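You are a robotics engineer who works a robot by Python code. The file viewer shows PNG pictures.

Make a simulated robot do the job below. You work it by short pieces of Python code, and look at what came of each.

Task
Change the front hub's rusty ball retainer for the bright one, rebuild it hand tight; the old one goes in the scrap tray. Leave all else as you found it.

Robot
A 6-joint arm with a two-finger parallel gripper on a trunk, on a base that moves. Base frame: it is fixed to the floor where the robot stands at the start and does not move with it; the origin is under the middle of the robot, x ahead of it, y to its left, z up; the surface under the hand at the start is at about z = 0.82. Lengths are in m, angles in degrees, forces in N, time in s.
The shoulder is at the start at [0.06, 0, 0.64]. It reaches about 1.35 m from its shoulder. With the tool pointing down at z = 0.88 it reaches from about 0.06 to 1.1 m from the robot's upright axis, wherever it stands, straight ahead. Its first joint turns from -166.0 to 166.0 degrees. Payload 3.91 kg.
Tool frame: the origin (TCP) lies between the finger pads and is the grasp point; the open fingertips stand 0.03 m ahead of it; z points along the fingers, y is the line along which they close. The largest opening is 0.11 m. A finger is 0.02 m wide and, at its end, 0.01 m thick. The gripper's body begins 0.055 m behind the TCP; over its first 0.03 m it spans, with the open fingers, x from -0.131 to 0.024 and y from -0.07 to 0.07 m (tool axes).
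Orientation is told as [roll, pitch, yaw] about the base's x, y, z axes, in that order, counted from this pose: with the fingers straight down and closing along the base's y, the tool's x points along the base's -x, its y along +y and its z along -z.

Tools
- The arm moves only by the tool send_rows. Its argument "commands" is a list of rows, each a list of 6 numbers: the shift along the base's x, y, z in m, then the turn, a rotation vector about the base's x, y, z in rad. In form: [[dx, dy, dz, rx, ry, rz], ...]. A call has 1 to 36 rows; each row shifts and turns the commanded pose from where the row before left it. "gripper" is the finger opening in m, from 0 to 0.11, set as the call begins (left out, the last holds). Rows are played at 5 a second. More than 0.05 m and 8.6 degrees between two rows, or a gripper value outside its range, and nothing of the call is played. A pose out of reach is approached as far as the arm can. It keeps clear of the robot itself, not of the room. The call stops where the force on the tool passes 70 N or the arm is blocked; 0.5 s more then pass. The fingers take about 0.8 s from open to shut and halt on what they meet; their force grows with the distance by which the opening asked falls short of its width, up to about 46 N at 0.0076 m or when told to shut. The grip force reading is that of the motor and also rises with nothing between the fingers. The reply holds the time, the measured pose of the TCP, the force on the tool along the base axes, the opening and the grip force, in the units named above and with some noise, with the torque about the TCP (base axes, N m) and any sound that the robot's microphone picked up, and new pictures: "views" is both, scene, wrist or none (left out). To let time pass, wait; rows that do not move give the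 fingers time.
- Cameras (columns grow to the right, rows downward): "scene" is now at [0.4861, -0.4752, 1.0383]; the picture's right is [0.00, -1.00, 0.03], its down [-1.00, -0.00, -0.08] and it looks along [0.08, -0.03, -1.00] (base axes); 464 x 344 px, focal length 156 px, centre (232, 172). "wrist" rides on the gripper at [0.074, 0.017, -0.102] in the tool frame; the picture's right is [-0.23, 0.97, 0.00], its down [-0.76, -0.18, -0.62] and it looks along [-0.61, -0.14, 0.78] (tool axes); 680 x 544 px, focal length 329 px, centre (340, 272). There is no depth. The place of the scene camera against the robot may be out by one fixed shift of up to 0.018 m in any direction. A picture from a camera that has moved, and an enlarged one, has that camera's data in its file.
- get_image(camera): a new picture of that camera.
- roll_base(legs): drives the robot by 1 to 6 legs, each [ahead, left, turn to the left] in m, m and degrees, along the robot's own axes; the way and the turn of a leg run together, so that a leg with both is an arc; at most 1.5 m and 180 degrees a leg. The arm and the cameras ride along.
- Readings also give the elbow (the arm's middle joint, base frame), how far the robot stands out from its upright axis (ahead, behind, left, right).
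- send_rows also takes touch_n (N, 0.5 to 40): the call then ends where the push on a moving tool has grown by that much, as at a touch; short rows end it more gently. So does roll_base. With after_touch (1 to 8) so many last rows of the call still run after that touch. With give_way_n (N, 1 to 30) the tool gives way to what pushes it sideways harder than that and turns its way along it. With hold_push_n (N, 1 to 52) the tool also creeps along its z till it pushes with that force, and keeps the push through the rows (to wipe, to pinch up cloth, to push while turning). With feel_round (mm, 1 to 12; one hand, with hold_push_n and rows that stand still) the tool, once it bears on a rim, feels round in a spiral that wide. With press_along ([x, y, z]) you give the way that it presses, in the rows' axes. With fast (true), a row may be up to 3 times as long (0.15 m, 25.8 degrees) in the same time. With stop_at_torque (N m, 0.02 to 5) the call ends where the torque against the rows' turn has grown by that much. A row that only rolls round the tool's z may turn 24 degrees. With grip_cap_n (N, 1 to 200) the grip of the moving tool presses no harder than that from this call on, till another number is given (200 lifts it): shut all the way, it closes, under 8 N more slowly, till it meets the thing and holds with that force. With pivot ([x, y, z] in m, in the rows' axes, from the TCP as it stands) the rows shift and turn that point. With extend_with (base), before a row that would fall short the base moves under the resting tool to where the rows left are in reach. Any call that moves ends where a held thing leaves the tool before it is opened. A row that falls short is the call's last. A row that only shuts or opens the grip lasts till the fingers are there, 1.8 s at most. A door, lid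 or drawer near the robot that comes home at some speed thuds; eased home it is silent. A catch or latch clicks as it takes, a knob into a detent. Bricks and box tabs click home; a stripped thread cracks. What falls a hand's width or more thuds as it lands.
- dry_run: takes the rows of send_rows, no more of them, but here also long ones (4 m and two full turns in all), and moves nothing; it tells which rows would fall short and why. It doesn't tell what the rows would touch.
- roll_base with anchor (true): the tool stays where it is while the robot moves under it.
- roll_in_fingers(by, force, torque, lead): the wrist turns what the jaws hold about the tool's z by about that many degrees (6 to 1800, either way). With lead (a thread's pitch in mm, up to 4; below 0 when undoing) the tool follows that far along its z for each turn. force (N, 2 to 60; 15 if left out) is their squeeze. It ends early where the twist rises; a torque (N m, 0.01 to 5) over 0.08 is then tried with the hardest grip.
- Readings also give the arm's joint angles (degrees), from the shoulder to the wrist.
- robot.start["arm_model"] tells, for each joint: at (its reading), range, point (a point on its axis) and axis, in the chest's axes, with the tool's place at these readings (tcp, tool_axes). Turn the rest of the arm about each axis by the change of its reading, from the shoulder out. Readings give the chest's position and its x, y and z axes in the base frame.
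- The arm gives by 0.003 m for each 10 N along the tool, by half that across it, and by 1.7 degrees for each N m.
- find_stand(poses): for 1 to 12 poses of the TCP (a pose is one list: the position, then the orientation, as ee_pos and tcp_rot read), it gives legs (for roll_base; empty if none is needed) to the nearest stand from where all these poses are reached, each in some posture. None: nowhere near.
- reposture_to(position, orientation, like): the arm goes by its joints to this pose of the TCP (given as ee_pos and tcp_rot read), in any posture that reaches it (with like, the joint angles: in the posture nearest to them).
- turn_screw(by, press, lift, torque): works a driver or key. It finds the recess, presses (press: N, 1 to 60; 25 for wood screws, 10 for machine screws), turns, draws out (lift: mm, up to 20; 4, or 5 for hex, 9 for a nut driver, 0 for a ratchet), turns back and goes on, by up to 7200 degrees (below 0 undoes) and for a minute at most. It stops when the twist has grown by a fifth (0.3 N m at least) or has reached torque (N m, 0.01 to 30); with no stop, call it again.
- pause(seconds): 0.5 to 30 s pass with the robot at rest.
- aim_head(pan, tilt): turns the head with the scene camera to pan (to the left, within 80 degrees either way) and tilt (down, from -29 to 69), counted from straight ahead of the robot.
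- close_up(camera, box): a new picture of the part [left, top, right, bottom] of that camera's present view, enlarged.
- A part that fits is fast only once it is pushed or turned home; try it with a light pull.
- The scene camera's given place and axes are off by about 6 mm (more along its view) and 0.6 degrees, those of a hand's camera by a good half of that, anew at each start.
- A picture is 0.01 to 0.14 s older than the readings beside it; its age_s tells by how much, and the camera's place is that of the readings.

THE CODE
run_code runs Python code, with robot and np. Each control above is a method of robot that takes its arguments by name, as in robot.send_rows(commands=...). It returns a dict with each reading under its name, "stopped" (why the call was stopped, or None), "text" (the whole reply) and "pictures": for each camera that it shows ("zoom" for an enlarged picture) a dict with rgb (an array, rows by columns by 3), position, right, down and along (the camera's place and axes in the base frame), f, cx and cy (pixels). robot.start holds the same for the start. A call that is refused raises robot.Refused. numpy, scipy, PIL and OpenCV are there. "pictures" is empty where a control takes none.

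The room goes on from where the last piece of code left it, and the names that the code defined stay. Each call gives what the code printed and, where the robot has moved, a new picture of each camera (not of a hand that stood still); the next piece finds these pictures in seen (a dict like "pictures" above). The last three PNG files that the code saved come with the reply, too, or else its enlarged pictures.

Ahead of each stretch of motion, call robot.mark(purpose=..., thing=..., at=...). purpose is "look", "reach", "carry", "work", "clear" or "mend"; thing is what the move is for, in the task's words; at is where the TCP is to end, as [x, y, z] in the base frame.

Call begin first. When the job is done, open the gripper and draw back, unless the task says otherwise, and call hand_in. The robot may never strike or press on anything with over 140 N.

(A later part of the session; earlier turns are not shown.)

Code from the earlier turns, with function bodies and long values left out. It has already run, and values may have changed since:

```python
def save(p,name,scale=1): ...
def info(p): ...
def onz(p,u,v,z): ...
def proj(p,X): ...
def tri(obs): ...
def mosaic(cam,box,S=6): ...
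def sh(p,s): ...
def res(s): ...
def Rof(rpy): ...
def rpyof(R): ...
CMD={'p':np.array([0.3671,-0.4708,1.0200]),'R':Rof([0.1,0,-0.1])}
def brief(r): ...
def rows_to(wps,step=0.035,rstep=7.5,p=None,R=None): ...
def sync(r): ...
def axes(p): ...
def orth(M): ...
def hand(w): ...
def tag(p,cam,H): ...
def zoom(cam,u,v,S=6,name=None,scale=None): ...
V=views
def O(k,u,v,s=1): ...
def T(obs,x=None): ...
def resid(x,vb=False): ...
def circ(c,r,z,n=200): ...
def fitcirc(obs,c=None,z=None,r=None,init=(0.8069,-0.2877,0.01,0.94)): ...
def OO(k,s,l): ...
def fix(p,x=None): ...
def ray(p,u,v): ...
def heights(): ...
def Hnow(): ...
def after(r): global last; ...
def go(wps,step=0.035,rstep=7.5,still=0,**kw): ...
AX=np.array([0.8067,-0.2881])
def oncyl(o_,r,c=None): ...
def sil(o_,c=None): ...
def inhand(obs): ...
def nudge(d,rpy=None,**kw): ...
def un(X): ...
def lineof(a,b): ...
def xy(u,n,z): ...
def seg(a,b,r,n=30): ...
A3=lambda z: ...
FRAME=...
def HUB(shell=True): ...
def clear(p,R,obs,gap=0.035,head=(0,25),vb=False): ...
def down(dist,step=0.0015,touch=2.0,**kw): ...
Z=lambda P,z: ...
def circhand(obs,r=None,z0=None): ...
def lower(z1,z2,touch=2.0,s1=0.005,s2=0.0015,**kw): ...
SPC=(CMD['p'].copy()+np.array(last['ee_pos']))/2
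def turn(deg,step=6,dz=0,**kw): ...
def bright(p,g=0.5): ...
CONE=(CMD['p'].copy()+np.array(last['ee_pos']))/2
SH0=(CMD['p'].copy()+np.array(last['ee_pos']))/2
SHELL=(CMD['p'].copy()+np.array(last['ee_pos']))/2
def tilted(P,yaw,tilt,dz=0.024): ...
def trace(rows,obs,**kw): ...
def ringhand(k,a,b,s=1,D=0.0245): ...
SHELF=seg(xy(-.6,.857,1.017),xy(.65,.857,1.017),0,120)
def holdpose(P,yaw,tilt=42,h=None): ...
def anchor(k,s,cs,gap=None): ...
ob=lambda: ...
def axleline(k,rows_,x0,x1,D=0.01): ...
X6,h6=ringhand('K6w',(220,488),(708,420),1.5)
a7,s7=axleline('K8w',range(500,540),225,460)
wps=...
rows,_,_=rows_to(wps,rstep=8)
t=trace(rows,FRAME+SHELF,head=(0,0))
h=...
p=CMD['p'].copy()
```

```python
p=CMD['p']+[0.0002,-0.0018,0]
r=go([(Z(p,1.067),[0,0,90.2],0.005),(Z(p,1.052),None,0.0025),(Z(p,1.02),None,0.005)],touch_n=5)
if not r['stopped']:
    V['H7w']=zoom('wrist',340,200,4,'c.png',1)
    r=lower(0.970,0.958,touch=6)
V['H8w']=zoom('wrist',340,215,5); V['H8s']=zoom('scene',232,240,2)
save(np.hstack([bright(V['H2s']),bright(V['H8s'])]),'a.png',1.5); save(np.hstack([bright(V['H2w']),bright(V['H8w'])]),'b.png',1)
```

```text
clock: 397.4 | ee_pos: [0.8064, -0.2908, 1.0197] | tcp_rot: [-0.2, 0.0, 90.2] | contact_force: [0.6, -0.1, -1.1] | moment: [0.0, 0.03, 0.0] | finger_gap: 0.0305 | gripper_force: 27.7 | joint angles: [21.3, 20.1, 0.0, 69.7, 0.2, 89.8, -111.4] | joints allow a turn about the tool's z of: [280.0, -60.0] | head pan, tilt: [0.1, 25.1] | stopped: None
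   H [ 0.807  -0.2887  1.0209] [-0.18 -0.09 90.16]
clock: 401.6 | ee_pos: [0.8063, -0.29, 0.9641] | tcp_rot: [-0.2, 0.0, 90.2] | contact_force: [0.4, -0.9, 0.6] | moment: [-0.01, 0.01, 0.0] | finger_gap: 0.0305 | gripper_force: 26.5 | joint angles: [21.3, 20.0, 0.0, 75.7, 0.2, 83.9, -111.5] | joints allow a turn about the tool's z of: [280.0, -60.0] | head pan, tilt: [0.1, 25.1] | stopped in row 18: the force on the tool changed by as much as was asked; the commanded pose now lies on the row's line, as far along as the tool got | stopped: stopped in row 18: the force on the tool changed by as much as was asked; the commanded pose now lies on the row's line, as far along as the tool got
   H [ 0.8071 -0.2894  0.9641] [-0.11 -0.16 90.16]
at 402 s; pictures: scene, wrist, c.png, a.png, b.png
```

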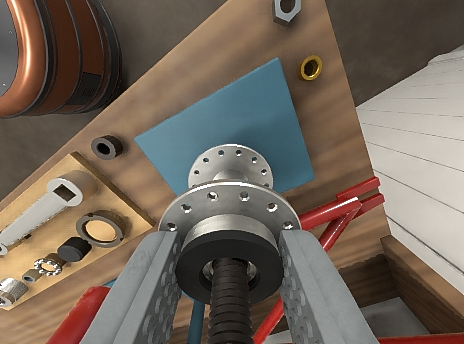

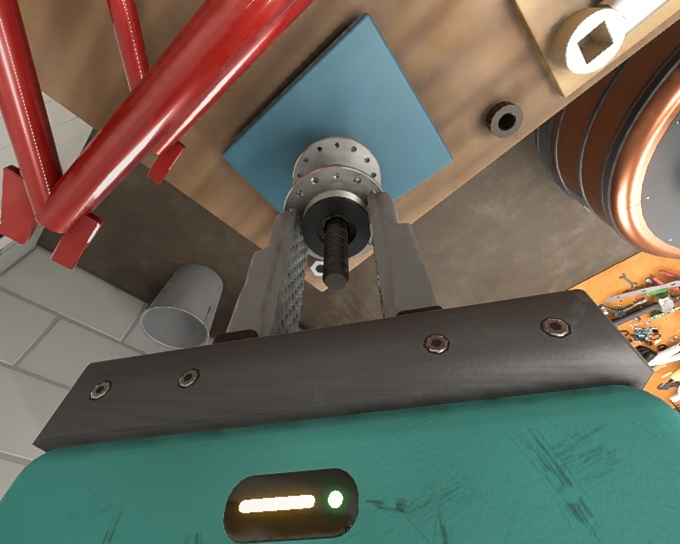

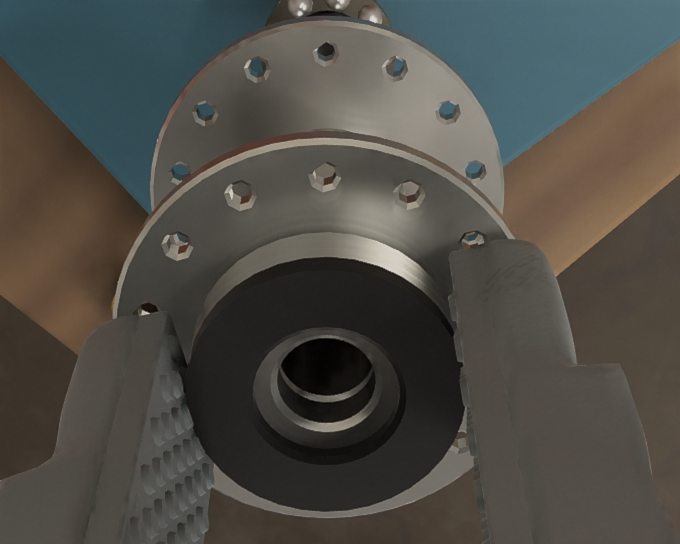

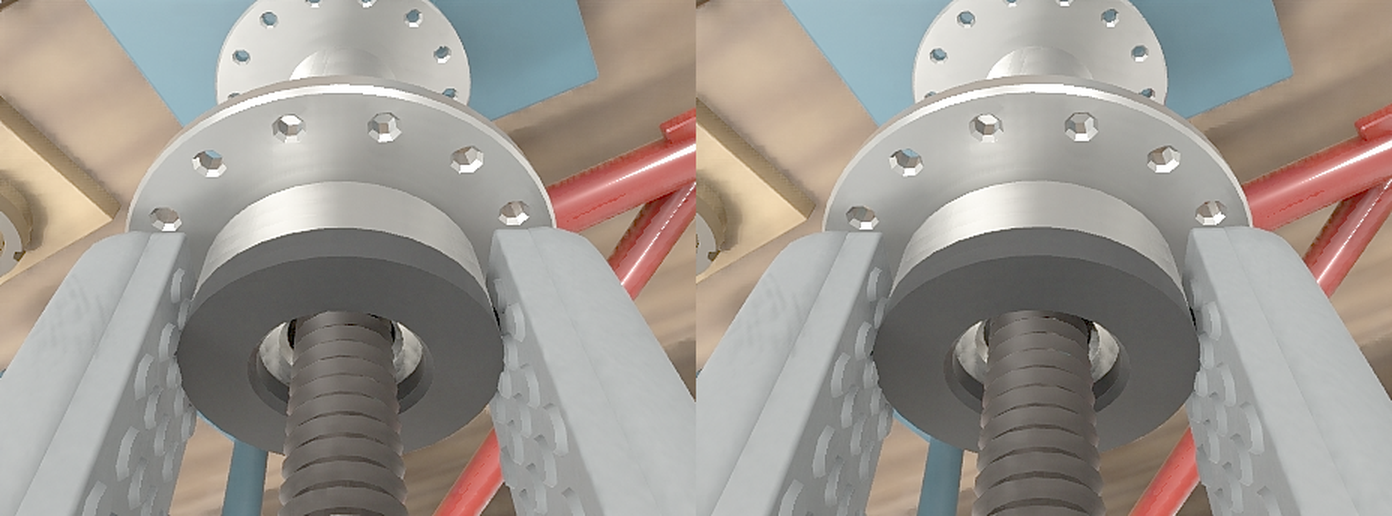

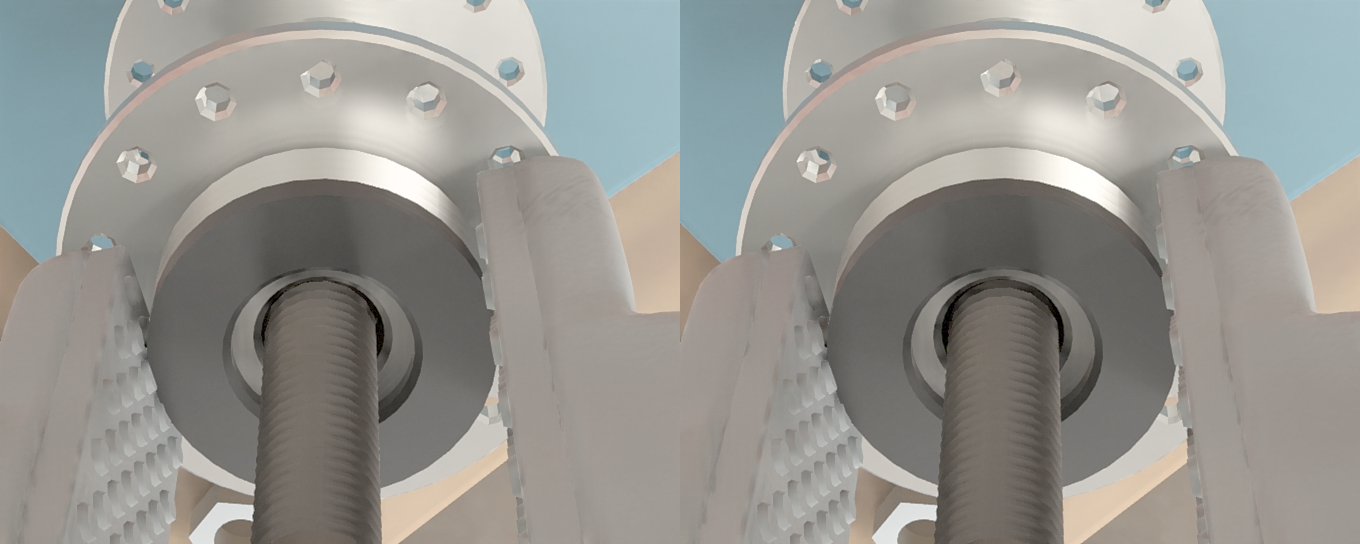

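```python
p=CMD['p'].copy()
robot.mark(purpose='clear',thing="front hub's shell",at=list(Z(p,1.02)))
r=go([],still=1,gripper=0.038)
robot.mark(purpose='reach',thing="front hub's cone",at=list(CONE))
r=go([(Z(p,0.978),None,0.014),(Z(p,1.022),[0,0,83],0.023),(Z(CONE,1.018),[0,0,50],0.03),(Z(CONE,0.99),[0,0,43],0.03),(Z(CONE,0.88),None,0.028),(Z(CONE,0.856),None,0.008)])
V['C9w']=zoom('wrist',340,215,6); V['C9s']=zoom('scene',215,250,2); save(bright(V['C9s']),'a.png',1.5); save(bright(V['C9w']),'b.png',1)
```

```text
clock: 402.2 | ee_pos: [0.8057, -0.2902, 0.9632] | tcp_rot: [-0.1, 0.0, 90.2] | contact_force: [-1.1, 0.6, 0.6] | mean force: [-0.03, 0.18, -0.23] | moment: [0.01, 0.02, 0.04] | finger_gap: 0.0384 | gripper_force: 0.1 | joint angles: [21.3, 20.0, 0.0, 75.7, 0.2, 83.9, -111.5] | joints allow a turn about the tool's z of: [280.0, -60.0] | head pan, tilt: [0.1, 25.1] | stopped: None
   H [ 0.8079 -0.2899  0.9626] [-0.07 -0.08 90.11]
clock: 406.2 | ee_pos: [0.6919, -0.2828, 0.8564] | tcp_rot: [0.2, 0.3, 42.6] | contact_force: [1.1, -0.1, -0.4] | moment: [-0.02, -0.01, -0.01] | finger_gap: 0.0384 | gripper_force: 0.1 | joint angles: [24.1, 11.1, 0.0, 99.3, -0.2, 69.6, -66.7] | joints allow a turn about the tool's z of: [240.0, -100.0] | head pan, tilt: [0.1, 25.1] | stopped: None
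   H [ 0.6921 -0.2828  0.8555] [ 0.11  0.3  42.62]
at 406 s; pictures: scene, wrist, a.png, b.png
```

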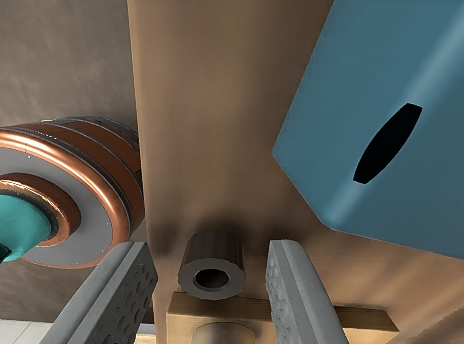

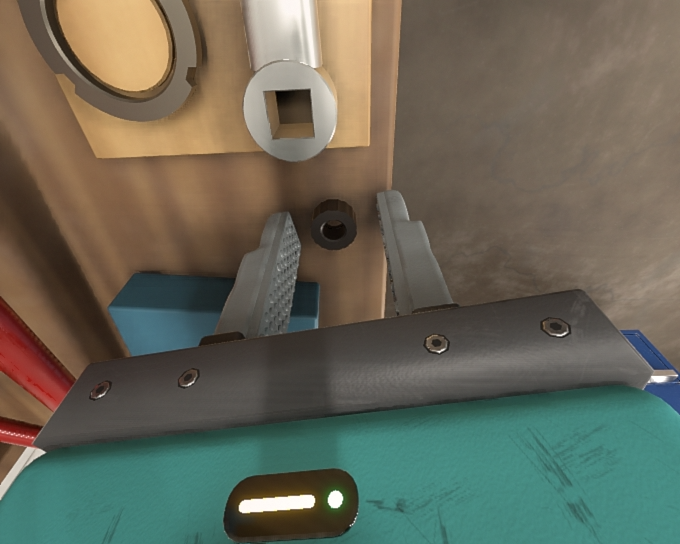

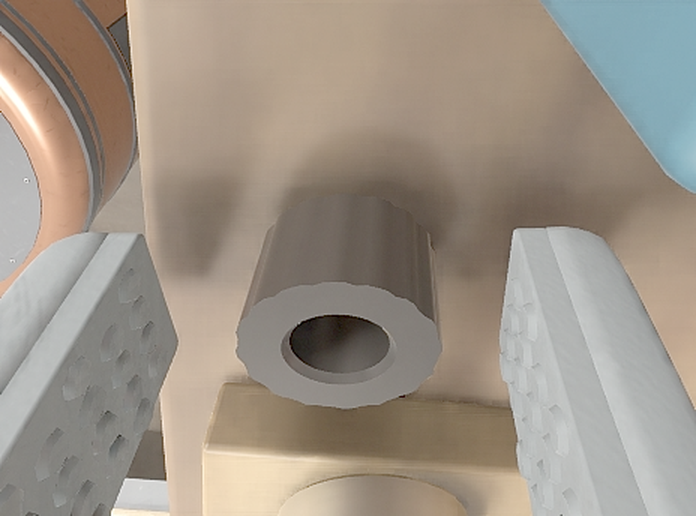

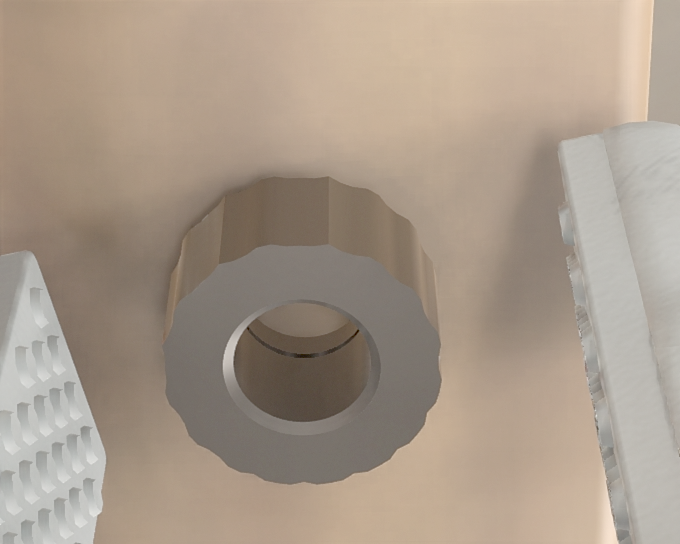

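```python
anchor('C9s',1.5,[((143,233),-1,1),((179,343),1,1),((513,228),-1,-1),((499,338),1,-1)])
X,h=circhand(OO('C9w',1,[(222,367),(381,367),(302,299),(302,435),(246,319),(358,319)])+OO('C9s',1.5,[(281,348),(398,348),(340,313),(339,384)]))
assert np.abs(h[:2]).max()<0.003 and 0.019<h[2]<0.027
r=go([(CMD['p']+CMD['R']@np.r_[h[:2],h[2]-0.023],[0,0,43])])
r=go([],still=2,gripper=0.0,grip_cap_n=30)
robot.mark(purpose='carry',thing="front hub's cone",at=list(Z(AX,0.981)))
p=CMD['p'].copy()
r=go([(Z(p,0.87),None,0.008),(Z(p,1.005),None,0.034),(Z(p*0.85+Z(AX,0)*0.15,1.028),[0,0,52],0.03),(Z(AX,1.028),[0,0,105],0.03),(Z(AX,1.019),[0,0,120],0.005)],still=1)
V['C10w']=zoom('wrist',340,200,6); V['C10s']=zoom('scene',240,235,2); save(bright(V['C10s']),'a.png',1.5); save(bright(V['C10w']),'b.png',1)
```

```text
C9s camera moved by (hand) [-0.     -0.0014  0.0009]
world [ 0.6934 -0.2833  0.8326] hand [-0.0007 -0.0013  0.0229] diam 0.0118 [-0.04  0.03 -0.01 -0.05 -0.11  0.07 -0.08  0.12  0.02  0.04]
clock: 406.7 | ee_pos: [0.6928, -0.2819, 0.8566] | tcp_rot: [0.2, -0.2, 43.1] | contact_force: [0.1, 0.0, -0.1] | moment: [-0.04, -0.02, 0.03] | finger_gap: 0.0384 | gripper_force: 0.0 | joint angles: [24.2, 11.2, 0.0, 99.2, 0.3, 69.5, -67.4] | joints allow a turn about the tool's z of: [240.0, -100.0] | head pan, tilt: [0.1, 25.1] | stopped: None
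   H [ 0.693  -0.282   0.8576] [ 0.28 -0.11 43.13]
clock: 407.9 | ee_pos: [0.6932, -0.2821, 0.8565] | tcp_rot: [0.1, -0.3, 43.3] | contact_force: [-1.5, 0.0, 1.3] | mean force: [0.23, -0.08, 0.45] | moment: [-0.03, 0.03, -0.01] | finger_gap: 0.0196 | gripper_force: 27.1 | joint angles: [24.2, 11.2, 0.0, 99.2, 0.2, 69.4, -67.4] | joints allow a turn about the tool's z of: [240.0, -100.0] | head pan, tilt: [0.1, 25.1] | stopped: None
   H [ 0.6934 -0.2823  0.8575] [ 0.1  -0.11 43.16]
clock: 412.0 | ee_pos: [0.8068, -0.289, 1.0183] | tcp_rot: [0.1, -0.3, 119.7] | contact_force: [-0.3, 0.7, -0.6] | moment: [0.01, 0.02, 0.02] | finger_gap: 0.0194 | gripper_force: 26.8 | joint angles: [21.2, 20.3, 0.0, 69.5, 0.2, 90.1, -141.0] | joints allow a turn about the tool's z of: [310.0, -30.0] | head pan, tilt: [0.1, 25.1] | stopped: None
   H [ 0.807  -0.2883  1.0185] [ -0.03  -0.23 119.8 ]
at 412 s; pictures: scene, wrist, a.png, b.png
```

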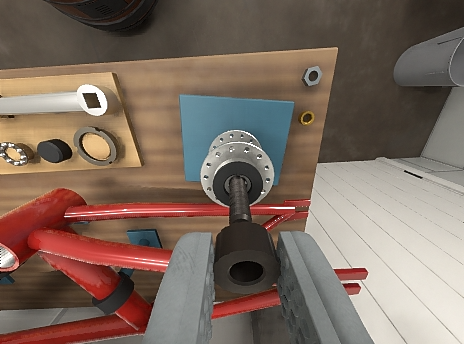

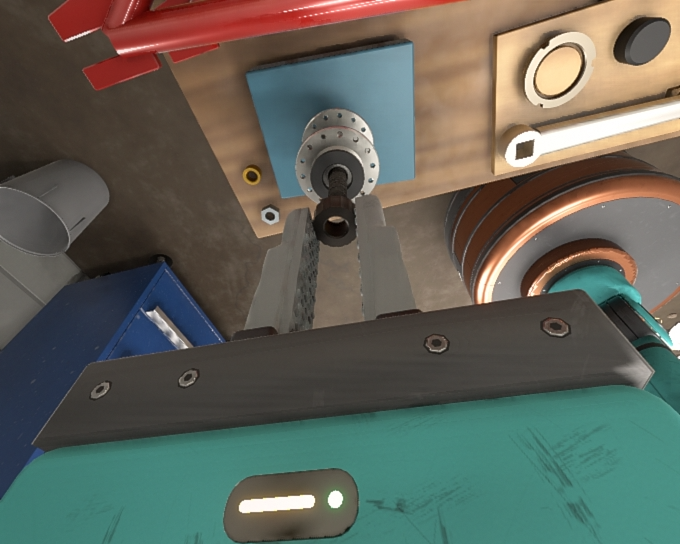

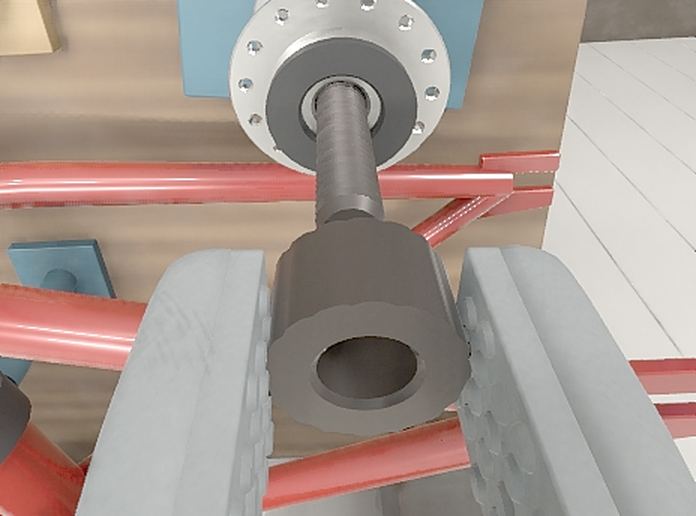

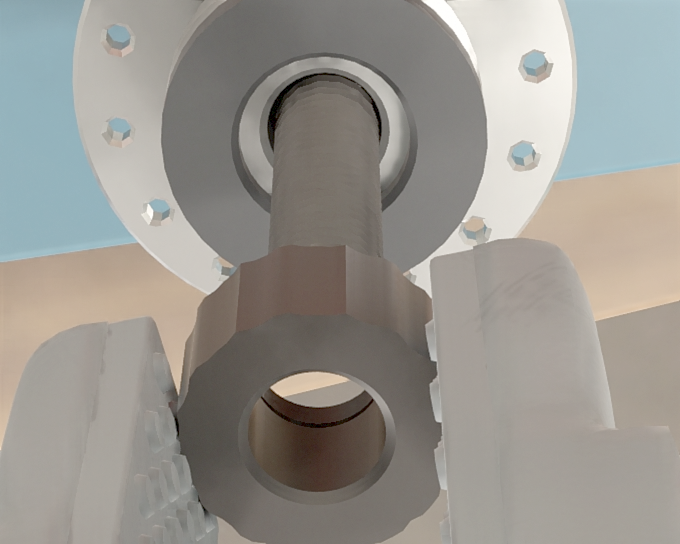

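```python
anchor('C10s',1.5,[((264,249),-1,1),((466,247),-1,-1)])
X,h=circhand(OO('C10w',1,[(238,437),(397,437),(318,369),(318,505),(262,389),(374,389)])+OO('C10s',1.5,[(309,372),(428,372),(367,335),(369,409)]))
Y,g=circhand(OO('C10w',1,[(162,130),(487,130),(210,250),(440,248)])+OO('C10s',1.5,[(266,107),(418,107),(341,42)]),z0=0.942)
d=Y-X; print(d); assert np.abs(d[:2]).max()<0.003
p=CMD['p']+[d[0],d[1],0]
r=go([(Z(p,1.014),[0,0,120],0.005),(Z(p,1.006),None,0.002),(Z(p,0.986),None,0.005),(Z(p,0.976),None,0.0012)],touch_n=5)
V['C11w']=zoom('wrist',340,215,6); V['C11s']=zoom('scene',240,250,2); save(bright(V['C11s']),'a.png',1.5); save(bright(V['C11w']),'b.png',1)
```

```text
C10s camera moved by (hand) [0.001  0.0002 0.0001]
world [ 0.8071 -0.2886  0.9951] hand [0.0004 0.0001 0.0234] diam 0.0118 [-0.07  0.1   0.02 -0.05 -0.11  0.12 -0.11  0.24 -0.08 -0.07]
world [ 0.807  -0.2888  0.9429] hand [0.0008 0.0002 0.0756] diam 0.0307 [ 0.06 -0.04  0.19 -0.1   0.09 -0.23  0.02]
[-0.     -0.0002 -0.0522]
clock: 415.4 | ee_pos: [0.8061, -0.2884, 0.9812] | tcp_rot: [0.0, 0.1, 120.3] | contact_force: [-1.8, 0.0, -0.4] | moment: [0.0, 0.0, -0.02] | finger_gap: 0.0194 | gripper_force: 27.6 | joint angles: [21.1, 19.9, 0.0, 73.9, -0.2, 85.9, -141.4] | joints allow a turn about the tool's z of: [310.0, -30.0] | head pan, tilt: [0.1, 25.1] | stopped in row 15: the force on the tool changed by as much as was asked; the commanded pose now lies on the row's line, as far along as the tool got | stopped: stopped in row 15: the force on the tool changed by as much as was asked; the commanded pose now lies on the row's line, as far along as the tool got
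   H [ 0.8069 -0.2883  0.9826] [  0.12   0.08 120.3 ]
at 415 s; pictures: scene, wrist, a.png, b.png
```

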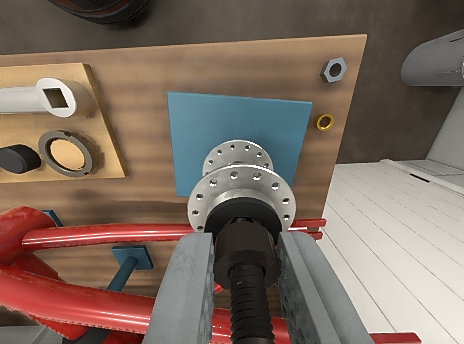

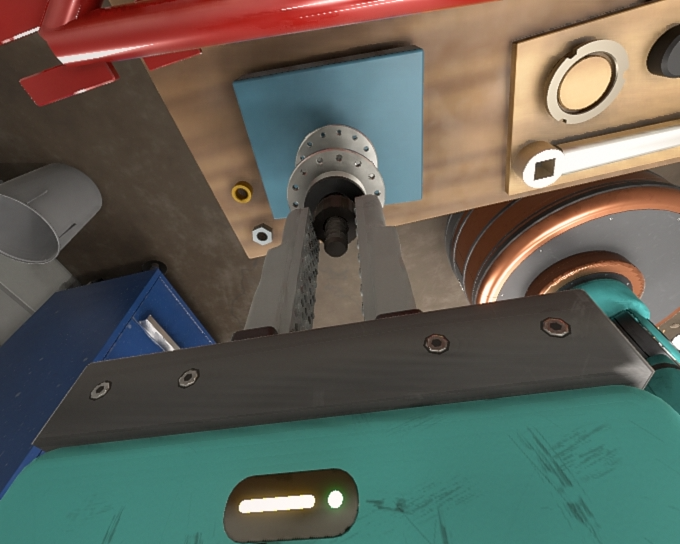

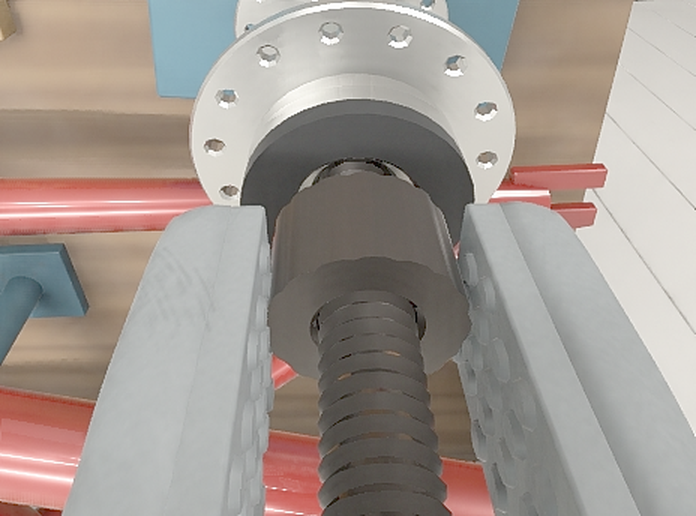

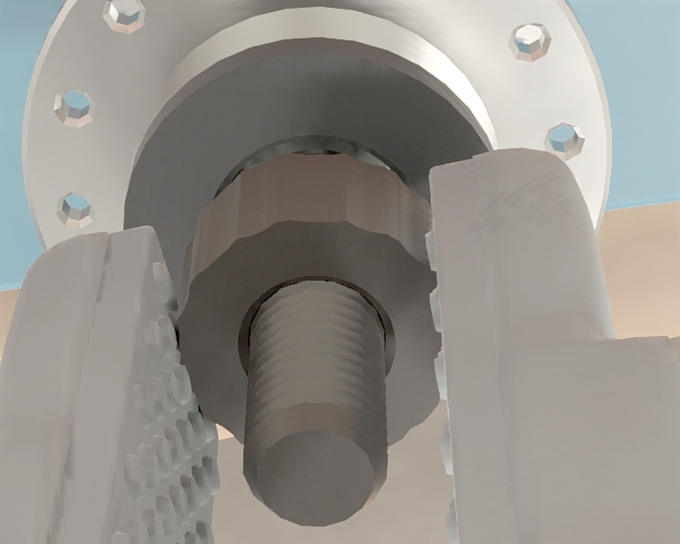

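```python
robot.mark(purpose='work',thing="front hub's cone",at=list(Z(AX,0.976)))
r=after(robot.roll_in_fingers(by=720,force=30,torque=0.5,lead=1.0))
V['C12w']=zoom('wrist',340,215,6); V['C12s']=zoom('scene',240,250,2); save(bright(V['C12s']),'a.png',1.5); save(bright(V['C12w']),'b.png',1)
```

```text
clock: 441.6 | ee_pos: [0.8065, -0.2895, 0.9813] | tcp_rot: [-0.2, -0.4, -60.1] | contact_force: [0.6, -0.5, 0.4] | mean force: [-0.46, 0.17, -0.35] | moment: [-0.01, 0.03, -0.02] | finger_gap: 0.0314 | gripper_force: 0.1 | joint angles: [21.1, 20.0, 0.0, 74.0, -0.4, 85.6, 39.0] | head pan, tilt: [0.1, 25.1] | fingers rolled: 720.0 | strokes: 5 | stopped: None
   H [ 0.8078 -0.2884  0.9812] [ -0.17  -0.45 -60.  ]
at 442 s; pictures: scene, wrist, a.png, b.png
```

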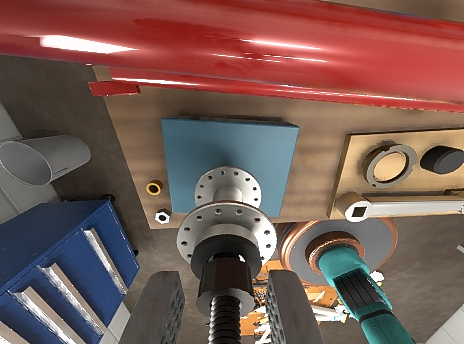

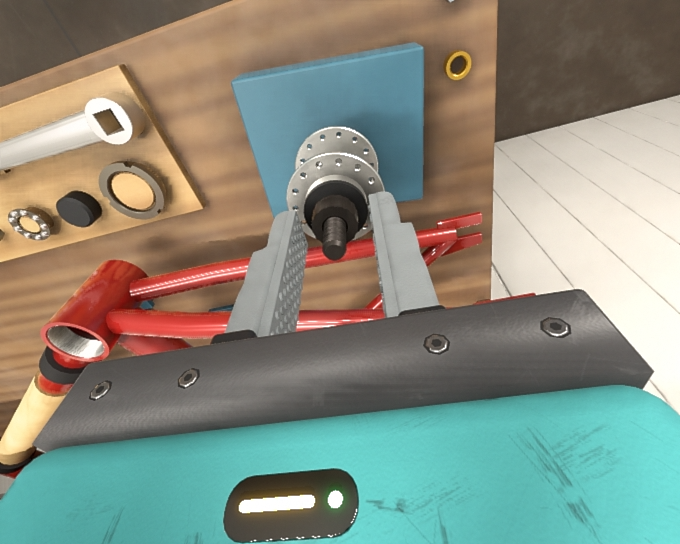

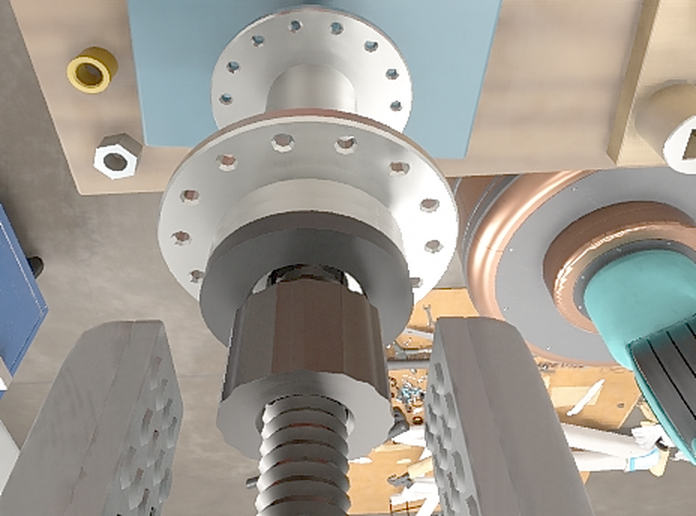

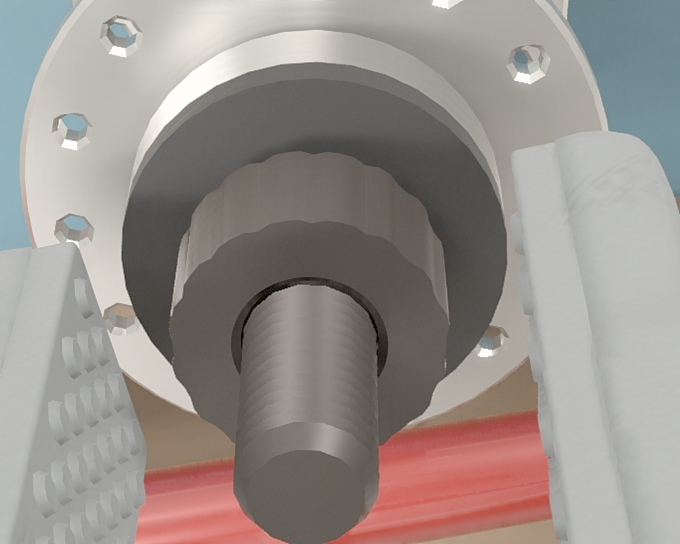

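```python
r=nudge([0.0,-0.0007,0.0008],grip_cap_n=200)
r=after(robot.roll_in_fingers(by=1600,force=35,torque=0.45,lead=1.0))
V['C13w']=zoom('wrist',340,215,6); V['C13s']=zoom('scene',230,250,2); save(bright(V['C13s']),'a.png',1.5); save(np.hstack([bright(V['C1w']),bright(V['C13w'])]),'b.png',1)
```

```text
clock: 442.4 | ee_pos: [0.806, -0.2888, 0.9793] | tcp_rot: [-0.2, -0.4, -60.1] | contact_force: [0.4, 0.3, 0.6] | moment: [0.03, 0.0, -0.02] | finger_gap: 0.0314 | gripper_force: 0.0 | joint angles: [21.1, 19.9, 0.0, 74.2, -0.4, 85.4, 39.0] | joints allow a turn about the tool's z of: [130.0, -210.0] | head pan, tilt: [0.1, 25.1] | stopped: None
   H [ 0.807  -0.2889  0.9786] [ -0.22  -0.35 -60.01]
clock: 501.1 | ee_pos: [0.8068, -0.289, 0.9773] | tcp_rot: [-0.1, 0.2, -7.1] | contact_force: [0.6, 0.7, -0.1] | mean force: [-0.41, -0.06, -0.68] | moment: [0.05, -0.01, -0.03] | finger_gap: 0.0315 | gripper_force: 0.0 | joint angles: [21.1, 20.1, 0.0, 74.1, -0.2, 85.8, -14.0] | head pan, tilt: [0.1, 25.1] | fingers rolled: 1192.0 | strokes: 10 | stopped: it turns too hard, or the strokes slip, at about 0.41 N m | stopped: it turns too hard, or the strokes slip, at about 0.41 N m
   H [ 0.8075 -0.289   0.9775] [-0.15  0.3  -7.1 ]
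at 501 s; pictures: scene, wrist, a.png, b.png
```

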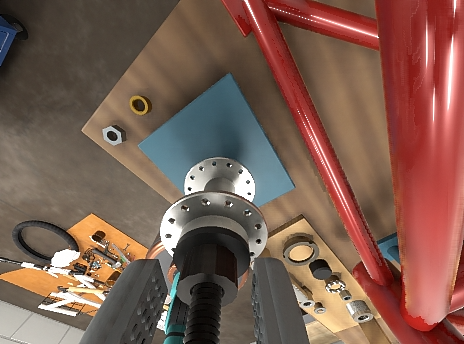

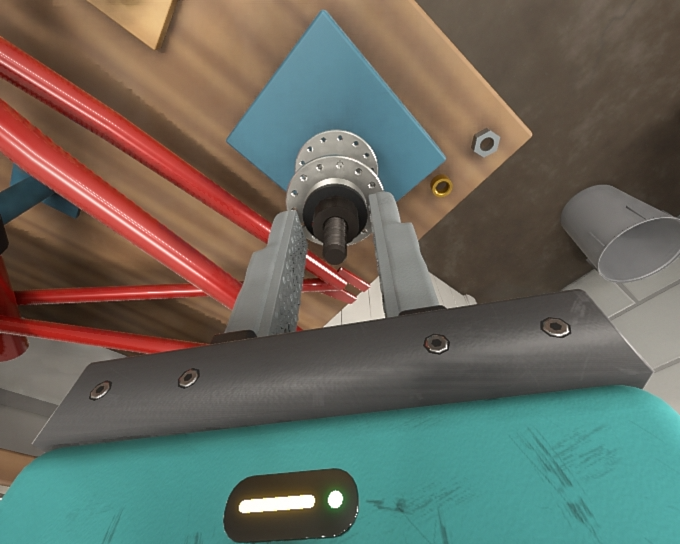

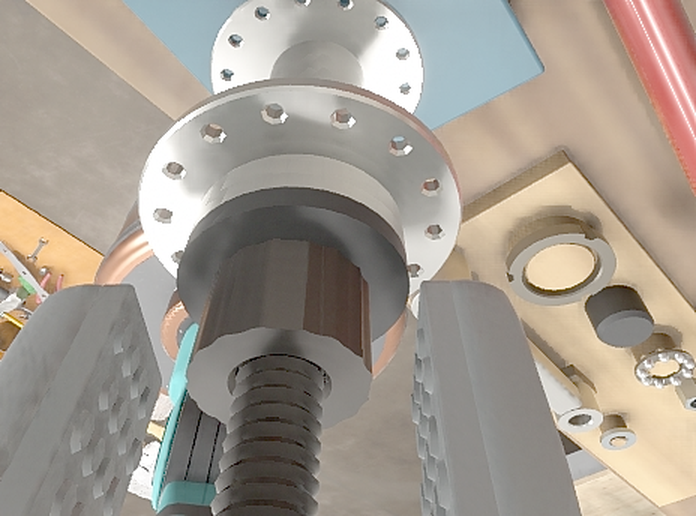

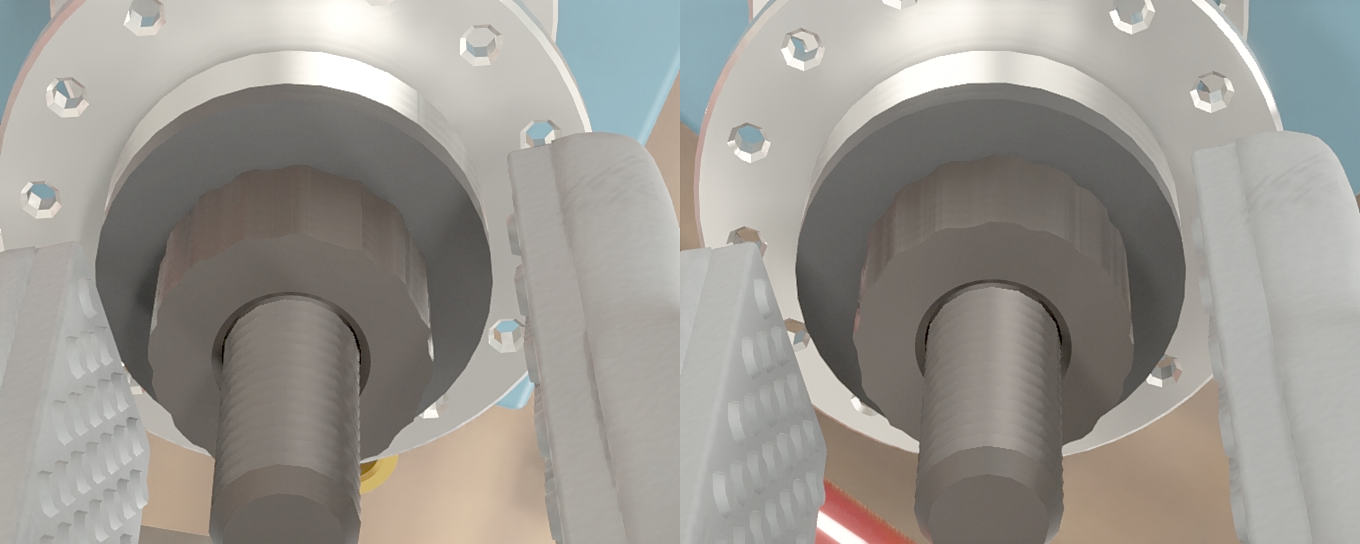

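```python
r=nudge([0,-0.0003,0.0015])
r=go([],still=1,gripper=0.0)
V['C14w']=zoom('wrist',340,215,6)
r=turn(-21,3,stop_at_torque=0.6)
V['C15w']=zoom('wrist',340,215,6); save(np.hstack([bright(V['C14w']),bright(V['C15w'])]),'b.png',1)
```

```text
clock: 501.6 | ee_pos: [0.8062, -0.2907, 0.9759] | tcp_rot: [-0.1, 0.2, -7.0] | contact_force: [0.3, 0.6, 0.4] | moment: [0.0, -0.03, -0.02] | finger_gap: 0.0315 | gripper_force: 0.0 | joint angles: [21.2, 20.1, 0.0, 74.2, -0.2, 85.7, -14.2] | joints allow a turn about the tool's z of: [180.0, -150.0] | head pan, tilt: [0.1, 25.1] | stopped: None
   H [ 0.807 -0.288  0.976] [ 0.02  0.37 -6.96]
clock: 502.2 | ee_pos: [0.8058, -0.2903, 0.9755] | tcp_rot: [0.0, 0.4, -7.0] | contact_force: [1.9, 1.1, 0.4] | mean force: [0.93, 0.46, 0.77] | moment: [-0.15, -0.01, 0.02] | finger_gap: 0.0194 | gripper_force: 45.8 | joint angles: [21.2, 20.1, 0.0, 74.3, -0.1, 85.7, -14.2] | joints allow a turn about the tool's z of: [180.0, -150.0] | head pan, tilt: [0.1, 25.1] | stopped: None
   H [ 0.8066 -0.2876  0.9758] [ 0.1   0.38 -6.94]
clock: 504.4 | ee_pos: [0.8067, -0.2888, 0.9756] | tcp_rot: [-0.4, 0.4, -27.7] | contact_force: [1.4, 1.6, 1.9] | moment: [0.08, -0.04, 0.22] | finger_gap: 0.0194 | gripper_force: 45.7 | joint angles: [21.1, 20.1, 0.0, 74.2, -0.3, 85.8, 6.6] | joints allow a turn about the tool's z of: [160.0, -180.0] | head pan, tilt: [0.1, 25.1] | stopped: None
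   H [ 0.8068 -0.2879  0.9749] [ -0.32   0.47 -27.75]
at 504 s; pictures: scene, wrist, b.png
```

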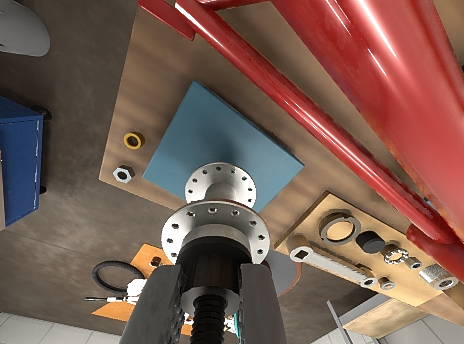

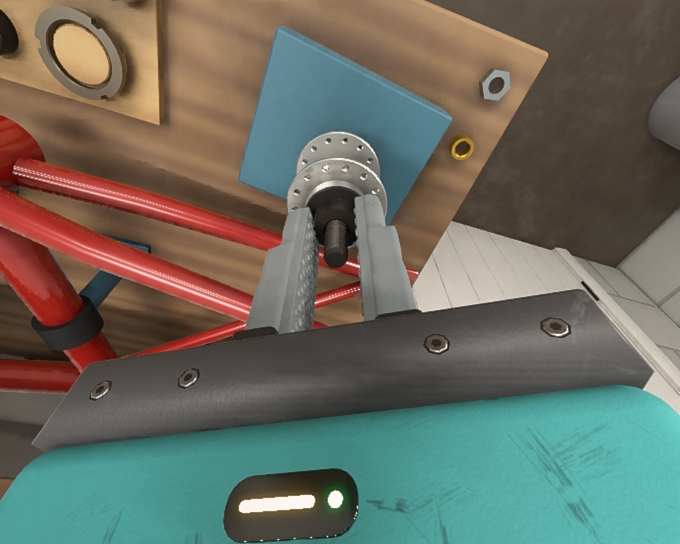

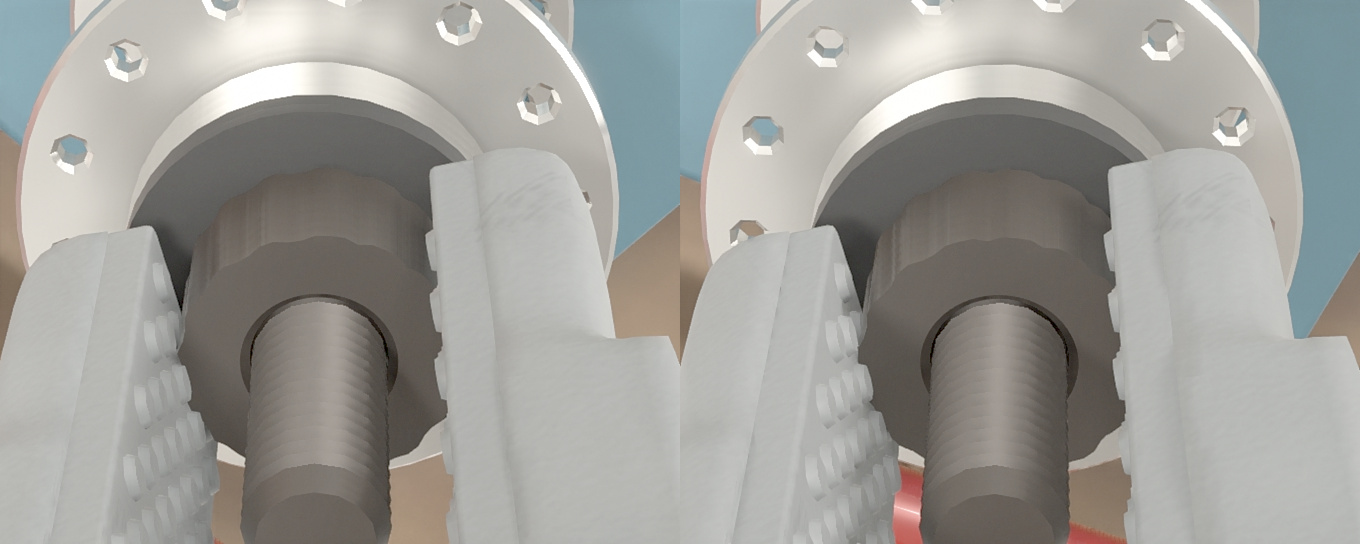

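```python
p=CMD['p'].copy()
robot.mark(purpose='clear',thing="front hub's cone",at=list(Z(p,1.02)))
r=go([],still=1,gripper=0.029)
robot.mark(purpose='reach',thing="front hub's spacer",at=list(SPC))
r=go([(Z(p,0.988),None,0.014),(Z(p,1.022),[0,0,-18],0.02),(Z(SPC,1.018),[0,0,16],0.03),(Z(SPC,0.99),[0,0,20],0.03),(Z(SPC,0.878),None,0.028),(Z(SPC,0.8535),None,0.008)])
V['S4w']=zoom('wrist',340,215,6); V['S4s']=zoom('scene',215,250,2); save(bright(V['S4s'],.7),'a.png',1.5); save(bright(V['S4w'],.7),'b.png',1)
```

```text
clock: 504.9 | ee_pos: [0.8056, -0.2902, 0.975] | tcp_rot: [-0.3, 0.4, -28.3] | contact_force: [-0.2, -0.8, -0.4] | mean force: [0.59, 0.81, 0.66] | moment: [0.0, 0.0, -0.01] | finger_gap: 0.0293 | gripper_force: 0.1 | joint angles: [21.2, 20.2, 0.0, 74.2, -0.2, 85.9, 7.1] | joints allow a turn about the tool's z of: [160.0, -180.0] | head pan, tilt: [0.1, 25.1] | stopped: None
   H [ 0.806  -0.2896  0.9752] [ -0.21   0.57 -28.32]
clock: 508.7 | ee_pos: [0.8695, -0.2214, 0.8552] | tcp_rot: [-0.1, -0.2, 20.1] | contact_force: [0.0, 0.4, -0.5] | moment: [0.03, 0.01, 0.03] | finger_gap: 0.0293 | gripper_force: 0.0 | joint angles: [15.3, 24.9, 0.0, 79.7, 0.1, 74.8, -35.5] | joints allow a turn about the tool's z of: [200.0, -130.0] | head pan, tilt: [0.1, 25.1] | stopped: None
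   H [ 0.8706 -0.2199  0.8549] [ 0.   -0.25 20.11]
at 509 s; pictures: scene, wrist, a.png, b.png
```

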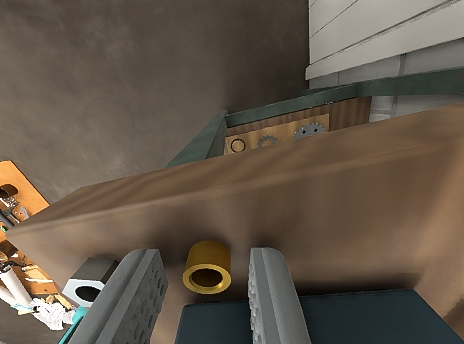

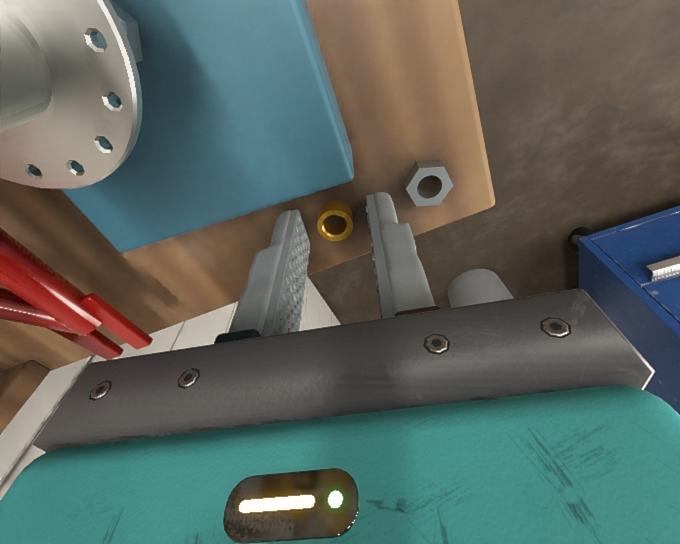

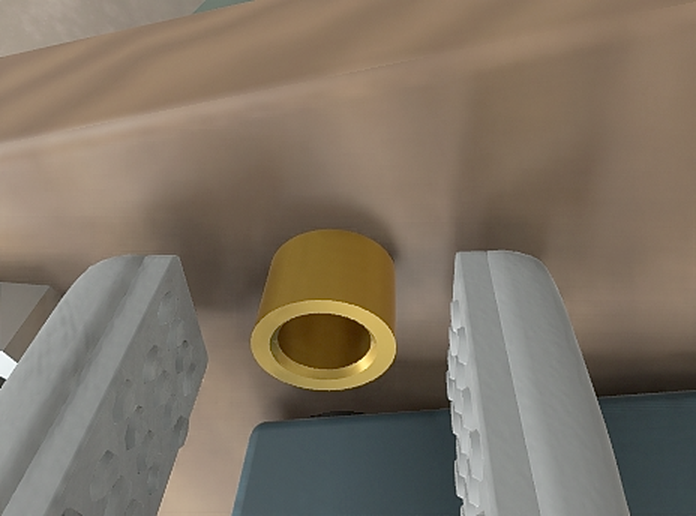

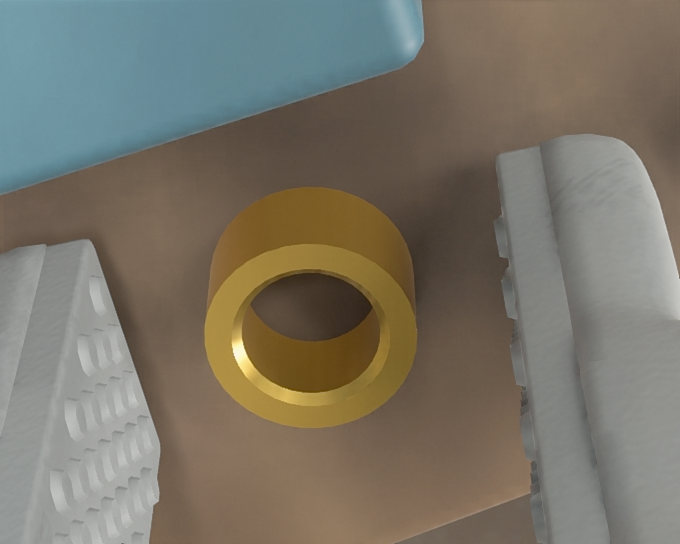

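```python
anchor('S4s',1.5,[((178,255),-1,1),((208,357),1,1),((455,252),-1,-1)])
X,h=circhand(OO('S4w',1,[(204,335),(417,335),(311,244),(311,428),(236,270),(386,270)])+OO('S4s',1.5,[(250,344),(397,344),(325,300),(322,390)]))
assert np.abs(h[:2]).max()<0.003 and 0.019<h[2]<0.028
r=go([(CMD['p']+CMD['R']@np.r_[h[:2],h[2]-0.0228],[0,0,20])])
r=go([],still=2,gripper=0.0,grip_cap_n=18)
robot.mark(purpose='carry',thing="front hub's spacer",at=list(Z(AX,0.9855)))
p=CMD['p'].copy()
r=go([(Z(p,0.868),None,0.008),(Z(p,1.005),None,0.034),(Z(p*0.85+Z(AX,0)*0.15,1.025),[0,0,23],0.03),(Z(AX,1.025),[0,0,35],0.03),(Z(AX,1.016),None,0.005)],still=1)
V['S5w']=zoom('wrist',340,200,6); V['S5s']=zoom('scene',215,235,2); save(bright(V['S5s']),'a.png',1.5); save(bright(V['S5w']),'b.png',1)
```

```text
S4s camera moved by (hand) [-0.0013 -0.0002 -0.0006]
world [ 0.8708 -0.2204  0.8293] hand [ 0.0001 -0.0006  0.0256] diam 0.0161 [-0.1   0.05 -0.02 -0.02 -0.11  0.14 -0.11  0.22 -0.05  0.  ]
clock: 509.3 | ee_pos: [0.8696, -0.2225, 0.8509] | tcp_rot: [0.0, -0.2, 20.1] | contact_force: [-1.0, 0.0, -0.8] | moment: [0.02, 0.0, 0.0] | finger_gap: 0.0293 | gripper_force: 0.1 | joint angles: [15.4, 25.0, 0.0, 79.9, 0.2, 74.5, -35.5] | joints allow a turn about the tool's z of: [200.0, -130.0] | head pan, tilt: [0.1, 25.1] | stopped: None
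   H [ 0.8688 -0.2224  0.8521] [-0.05 -0.34 20.09]
clock: 510.6 | ee_pos: [0.8697, -0.2222, 0.8525] | tcp_rot: [0.1, -0.3, 20.1] | contact_force: [-0.5, 0.1, 0.2] | mean force: [-0.1, 0.37, 0.11] | moment: [0.01, 0.02, -0.02] | finger_gap: 0.0149 | gripper_force: 16.9 | joint angles: [15.4, 25.1, 0.0, 79.8, 0.2, 74.7, -35.5] | joints allow a turn about the tool's z of: [200.0, -130.0] | head pan, tilt: [0.1, 25.1] | stopped: None
   H [ 0.8704 -0.2211  0.8519] [ 0.1  -0.21 20.05]
clock: 513.8 | ee_pos: [0.8057, -0.2891, 1.015] | tcp_rot: [-0.2, -0.1, 34.7] | contact_force: [-1.2, 0.7, -0.9] | moment: [0.05, -0.01, 0.0] | finger_gap: 0.0149 | gripper_force: 16.6 | joint angles: [21.2, 20.0, 0.0, 70.2, 0.0, 89.4, -55.9] | joints allow a turn about the tool's z of: [220.0, -110.0] | head pan, tilt: [0.1, 25.1] | stopped: None
   H [ 0.8065 -0.2892  1.0156] [-0.08 -0.09 34.66]
at 514 s; pictures: scene, wrist, a.png, b.png
```

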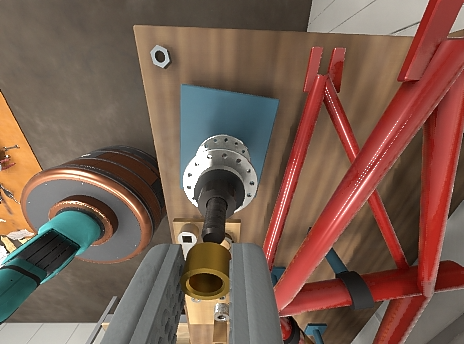

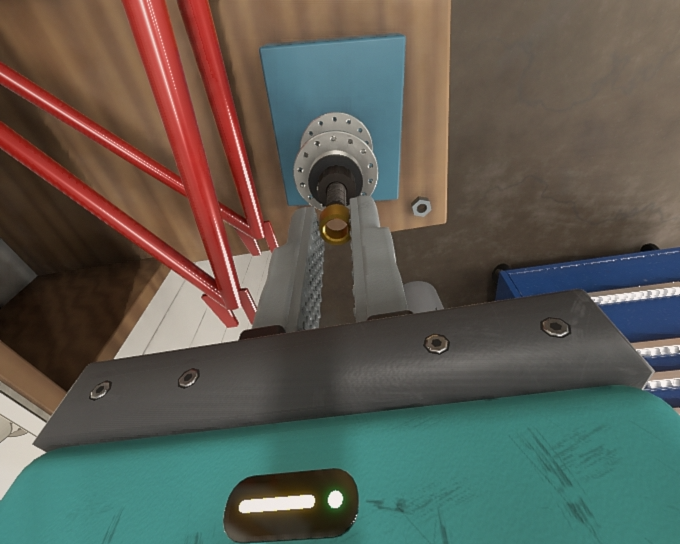

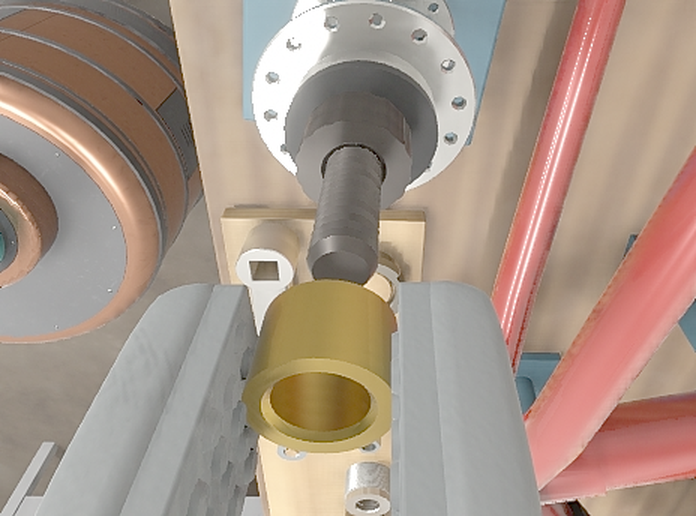

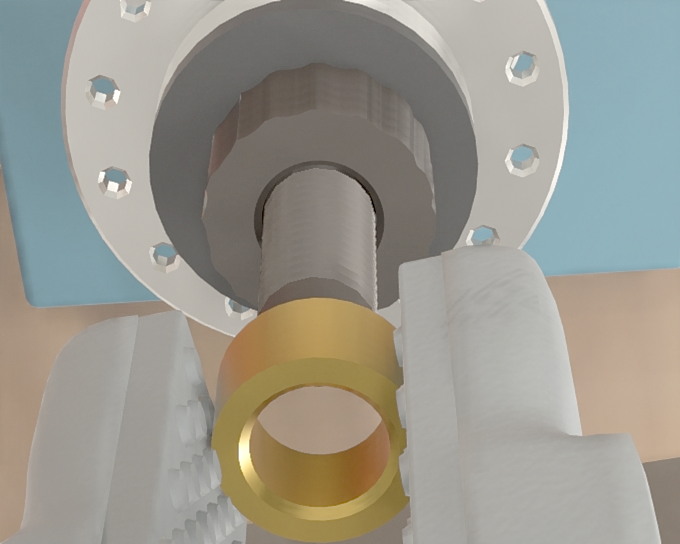

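```python
anchor('S5s',1.5,[((247,285),-1,1),((399,282),-1,-1)])
X,h=circhand(OO('S5w',1,[(212,450),(319,358),(319,542),(244,384),(394,384)])+OO('S5s',1.5,[(243,405),(392,405),(320,358),(316,453)]))
Y,g=circhand(OO('S5w',1,[(254,220),(384,220),(319,160),(273,178),(365,178)])+OO('S5s',1.5,[(321,170),(386,170),(354,142)]),z0=0.953)
d=Y-X; print(d); assert np.abs(d[:2]).max()<0.003
p=CMD['p']+[d[0],d[1],0]
r=go([(Z(p,1.012),[0,0,35],0.005),(Z(p,1.004),None,0.002),(Z(p,0.990),None,0.005),(Z(p,0.981),None,0.0012)],touch_n=4)
V['S6w']=zoom('wrist',340,215,6); V['S6s']=zoom('scene',215,250,2)
save(np.hstack([bright(V['S2s']),bright(V['S6s'])]),'a.png',1.5)
```

```text
S5s camera moved by (hand) [ 0.0002 -0.0011  0.0001]
world [ 0.8068 -0.2889  0.9929] hand [-0.0003  0.0002  0.0227] diam 0.0157 [ 0.11  0.03  0.16  0.05  0.07 -0.29 -0.39  0.15  0.11]
world [ 0.8072 -0.2893  0.9536] hand [-0.0004 -0.0003  0.062 ] diam 0.0116 [ 0.12 -0.08  0.    0.03 -0.05  0.09 -0.16  0.04]
[ 0.0004 -0.0004 -0.0393]
clock: 517.6 | ee_pos: [0.8069, -0.2909, 0.9843] | tcp_rot: [-0.1, 0.0, 35.2] | contact_force: [-0.7, 0.1, 1.6] | moment: [-0.01, -0.01, 0.02] | finger_gap: 0.0149 | gripper_force: 16.7 | joint angles: [21.2, 20.0, 0.0, 73.4, 0.1, 86.2, -56.4] | joints allow a turn about the tool's z of: [220.0, -110.0] | head pan, tilt: [0.1, 25.1] | stopped in row 16: the force on the tool changed by as much as was asked; the commanded pose now lies on the row's line, as far along as the tool got | stopped: stopped in row 16: the force on the tool changed by as much as was asked; the commanded pose now lies on the row's line, as far along as the tool got
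   H [ 0.8074 -0.2892  0.9851] [ 0.05 -0.02 35.21]
at 518 s; pictures: scene, wrist, a.png
```

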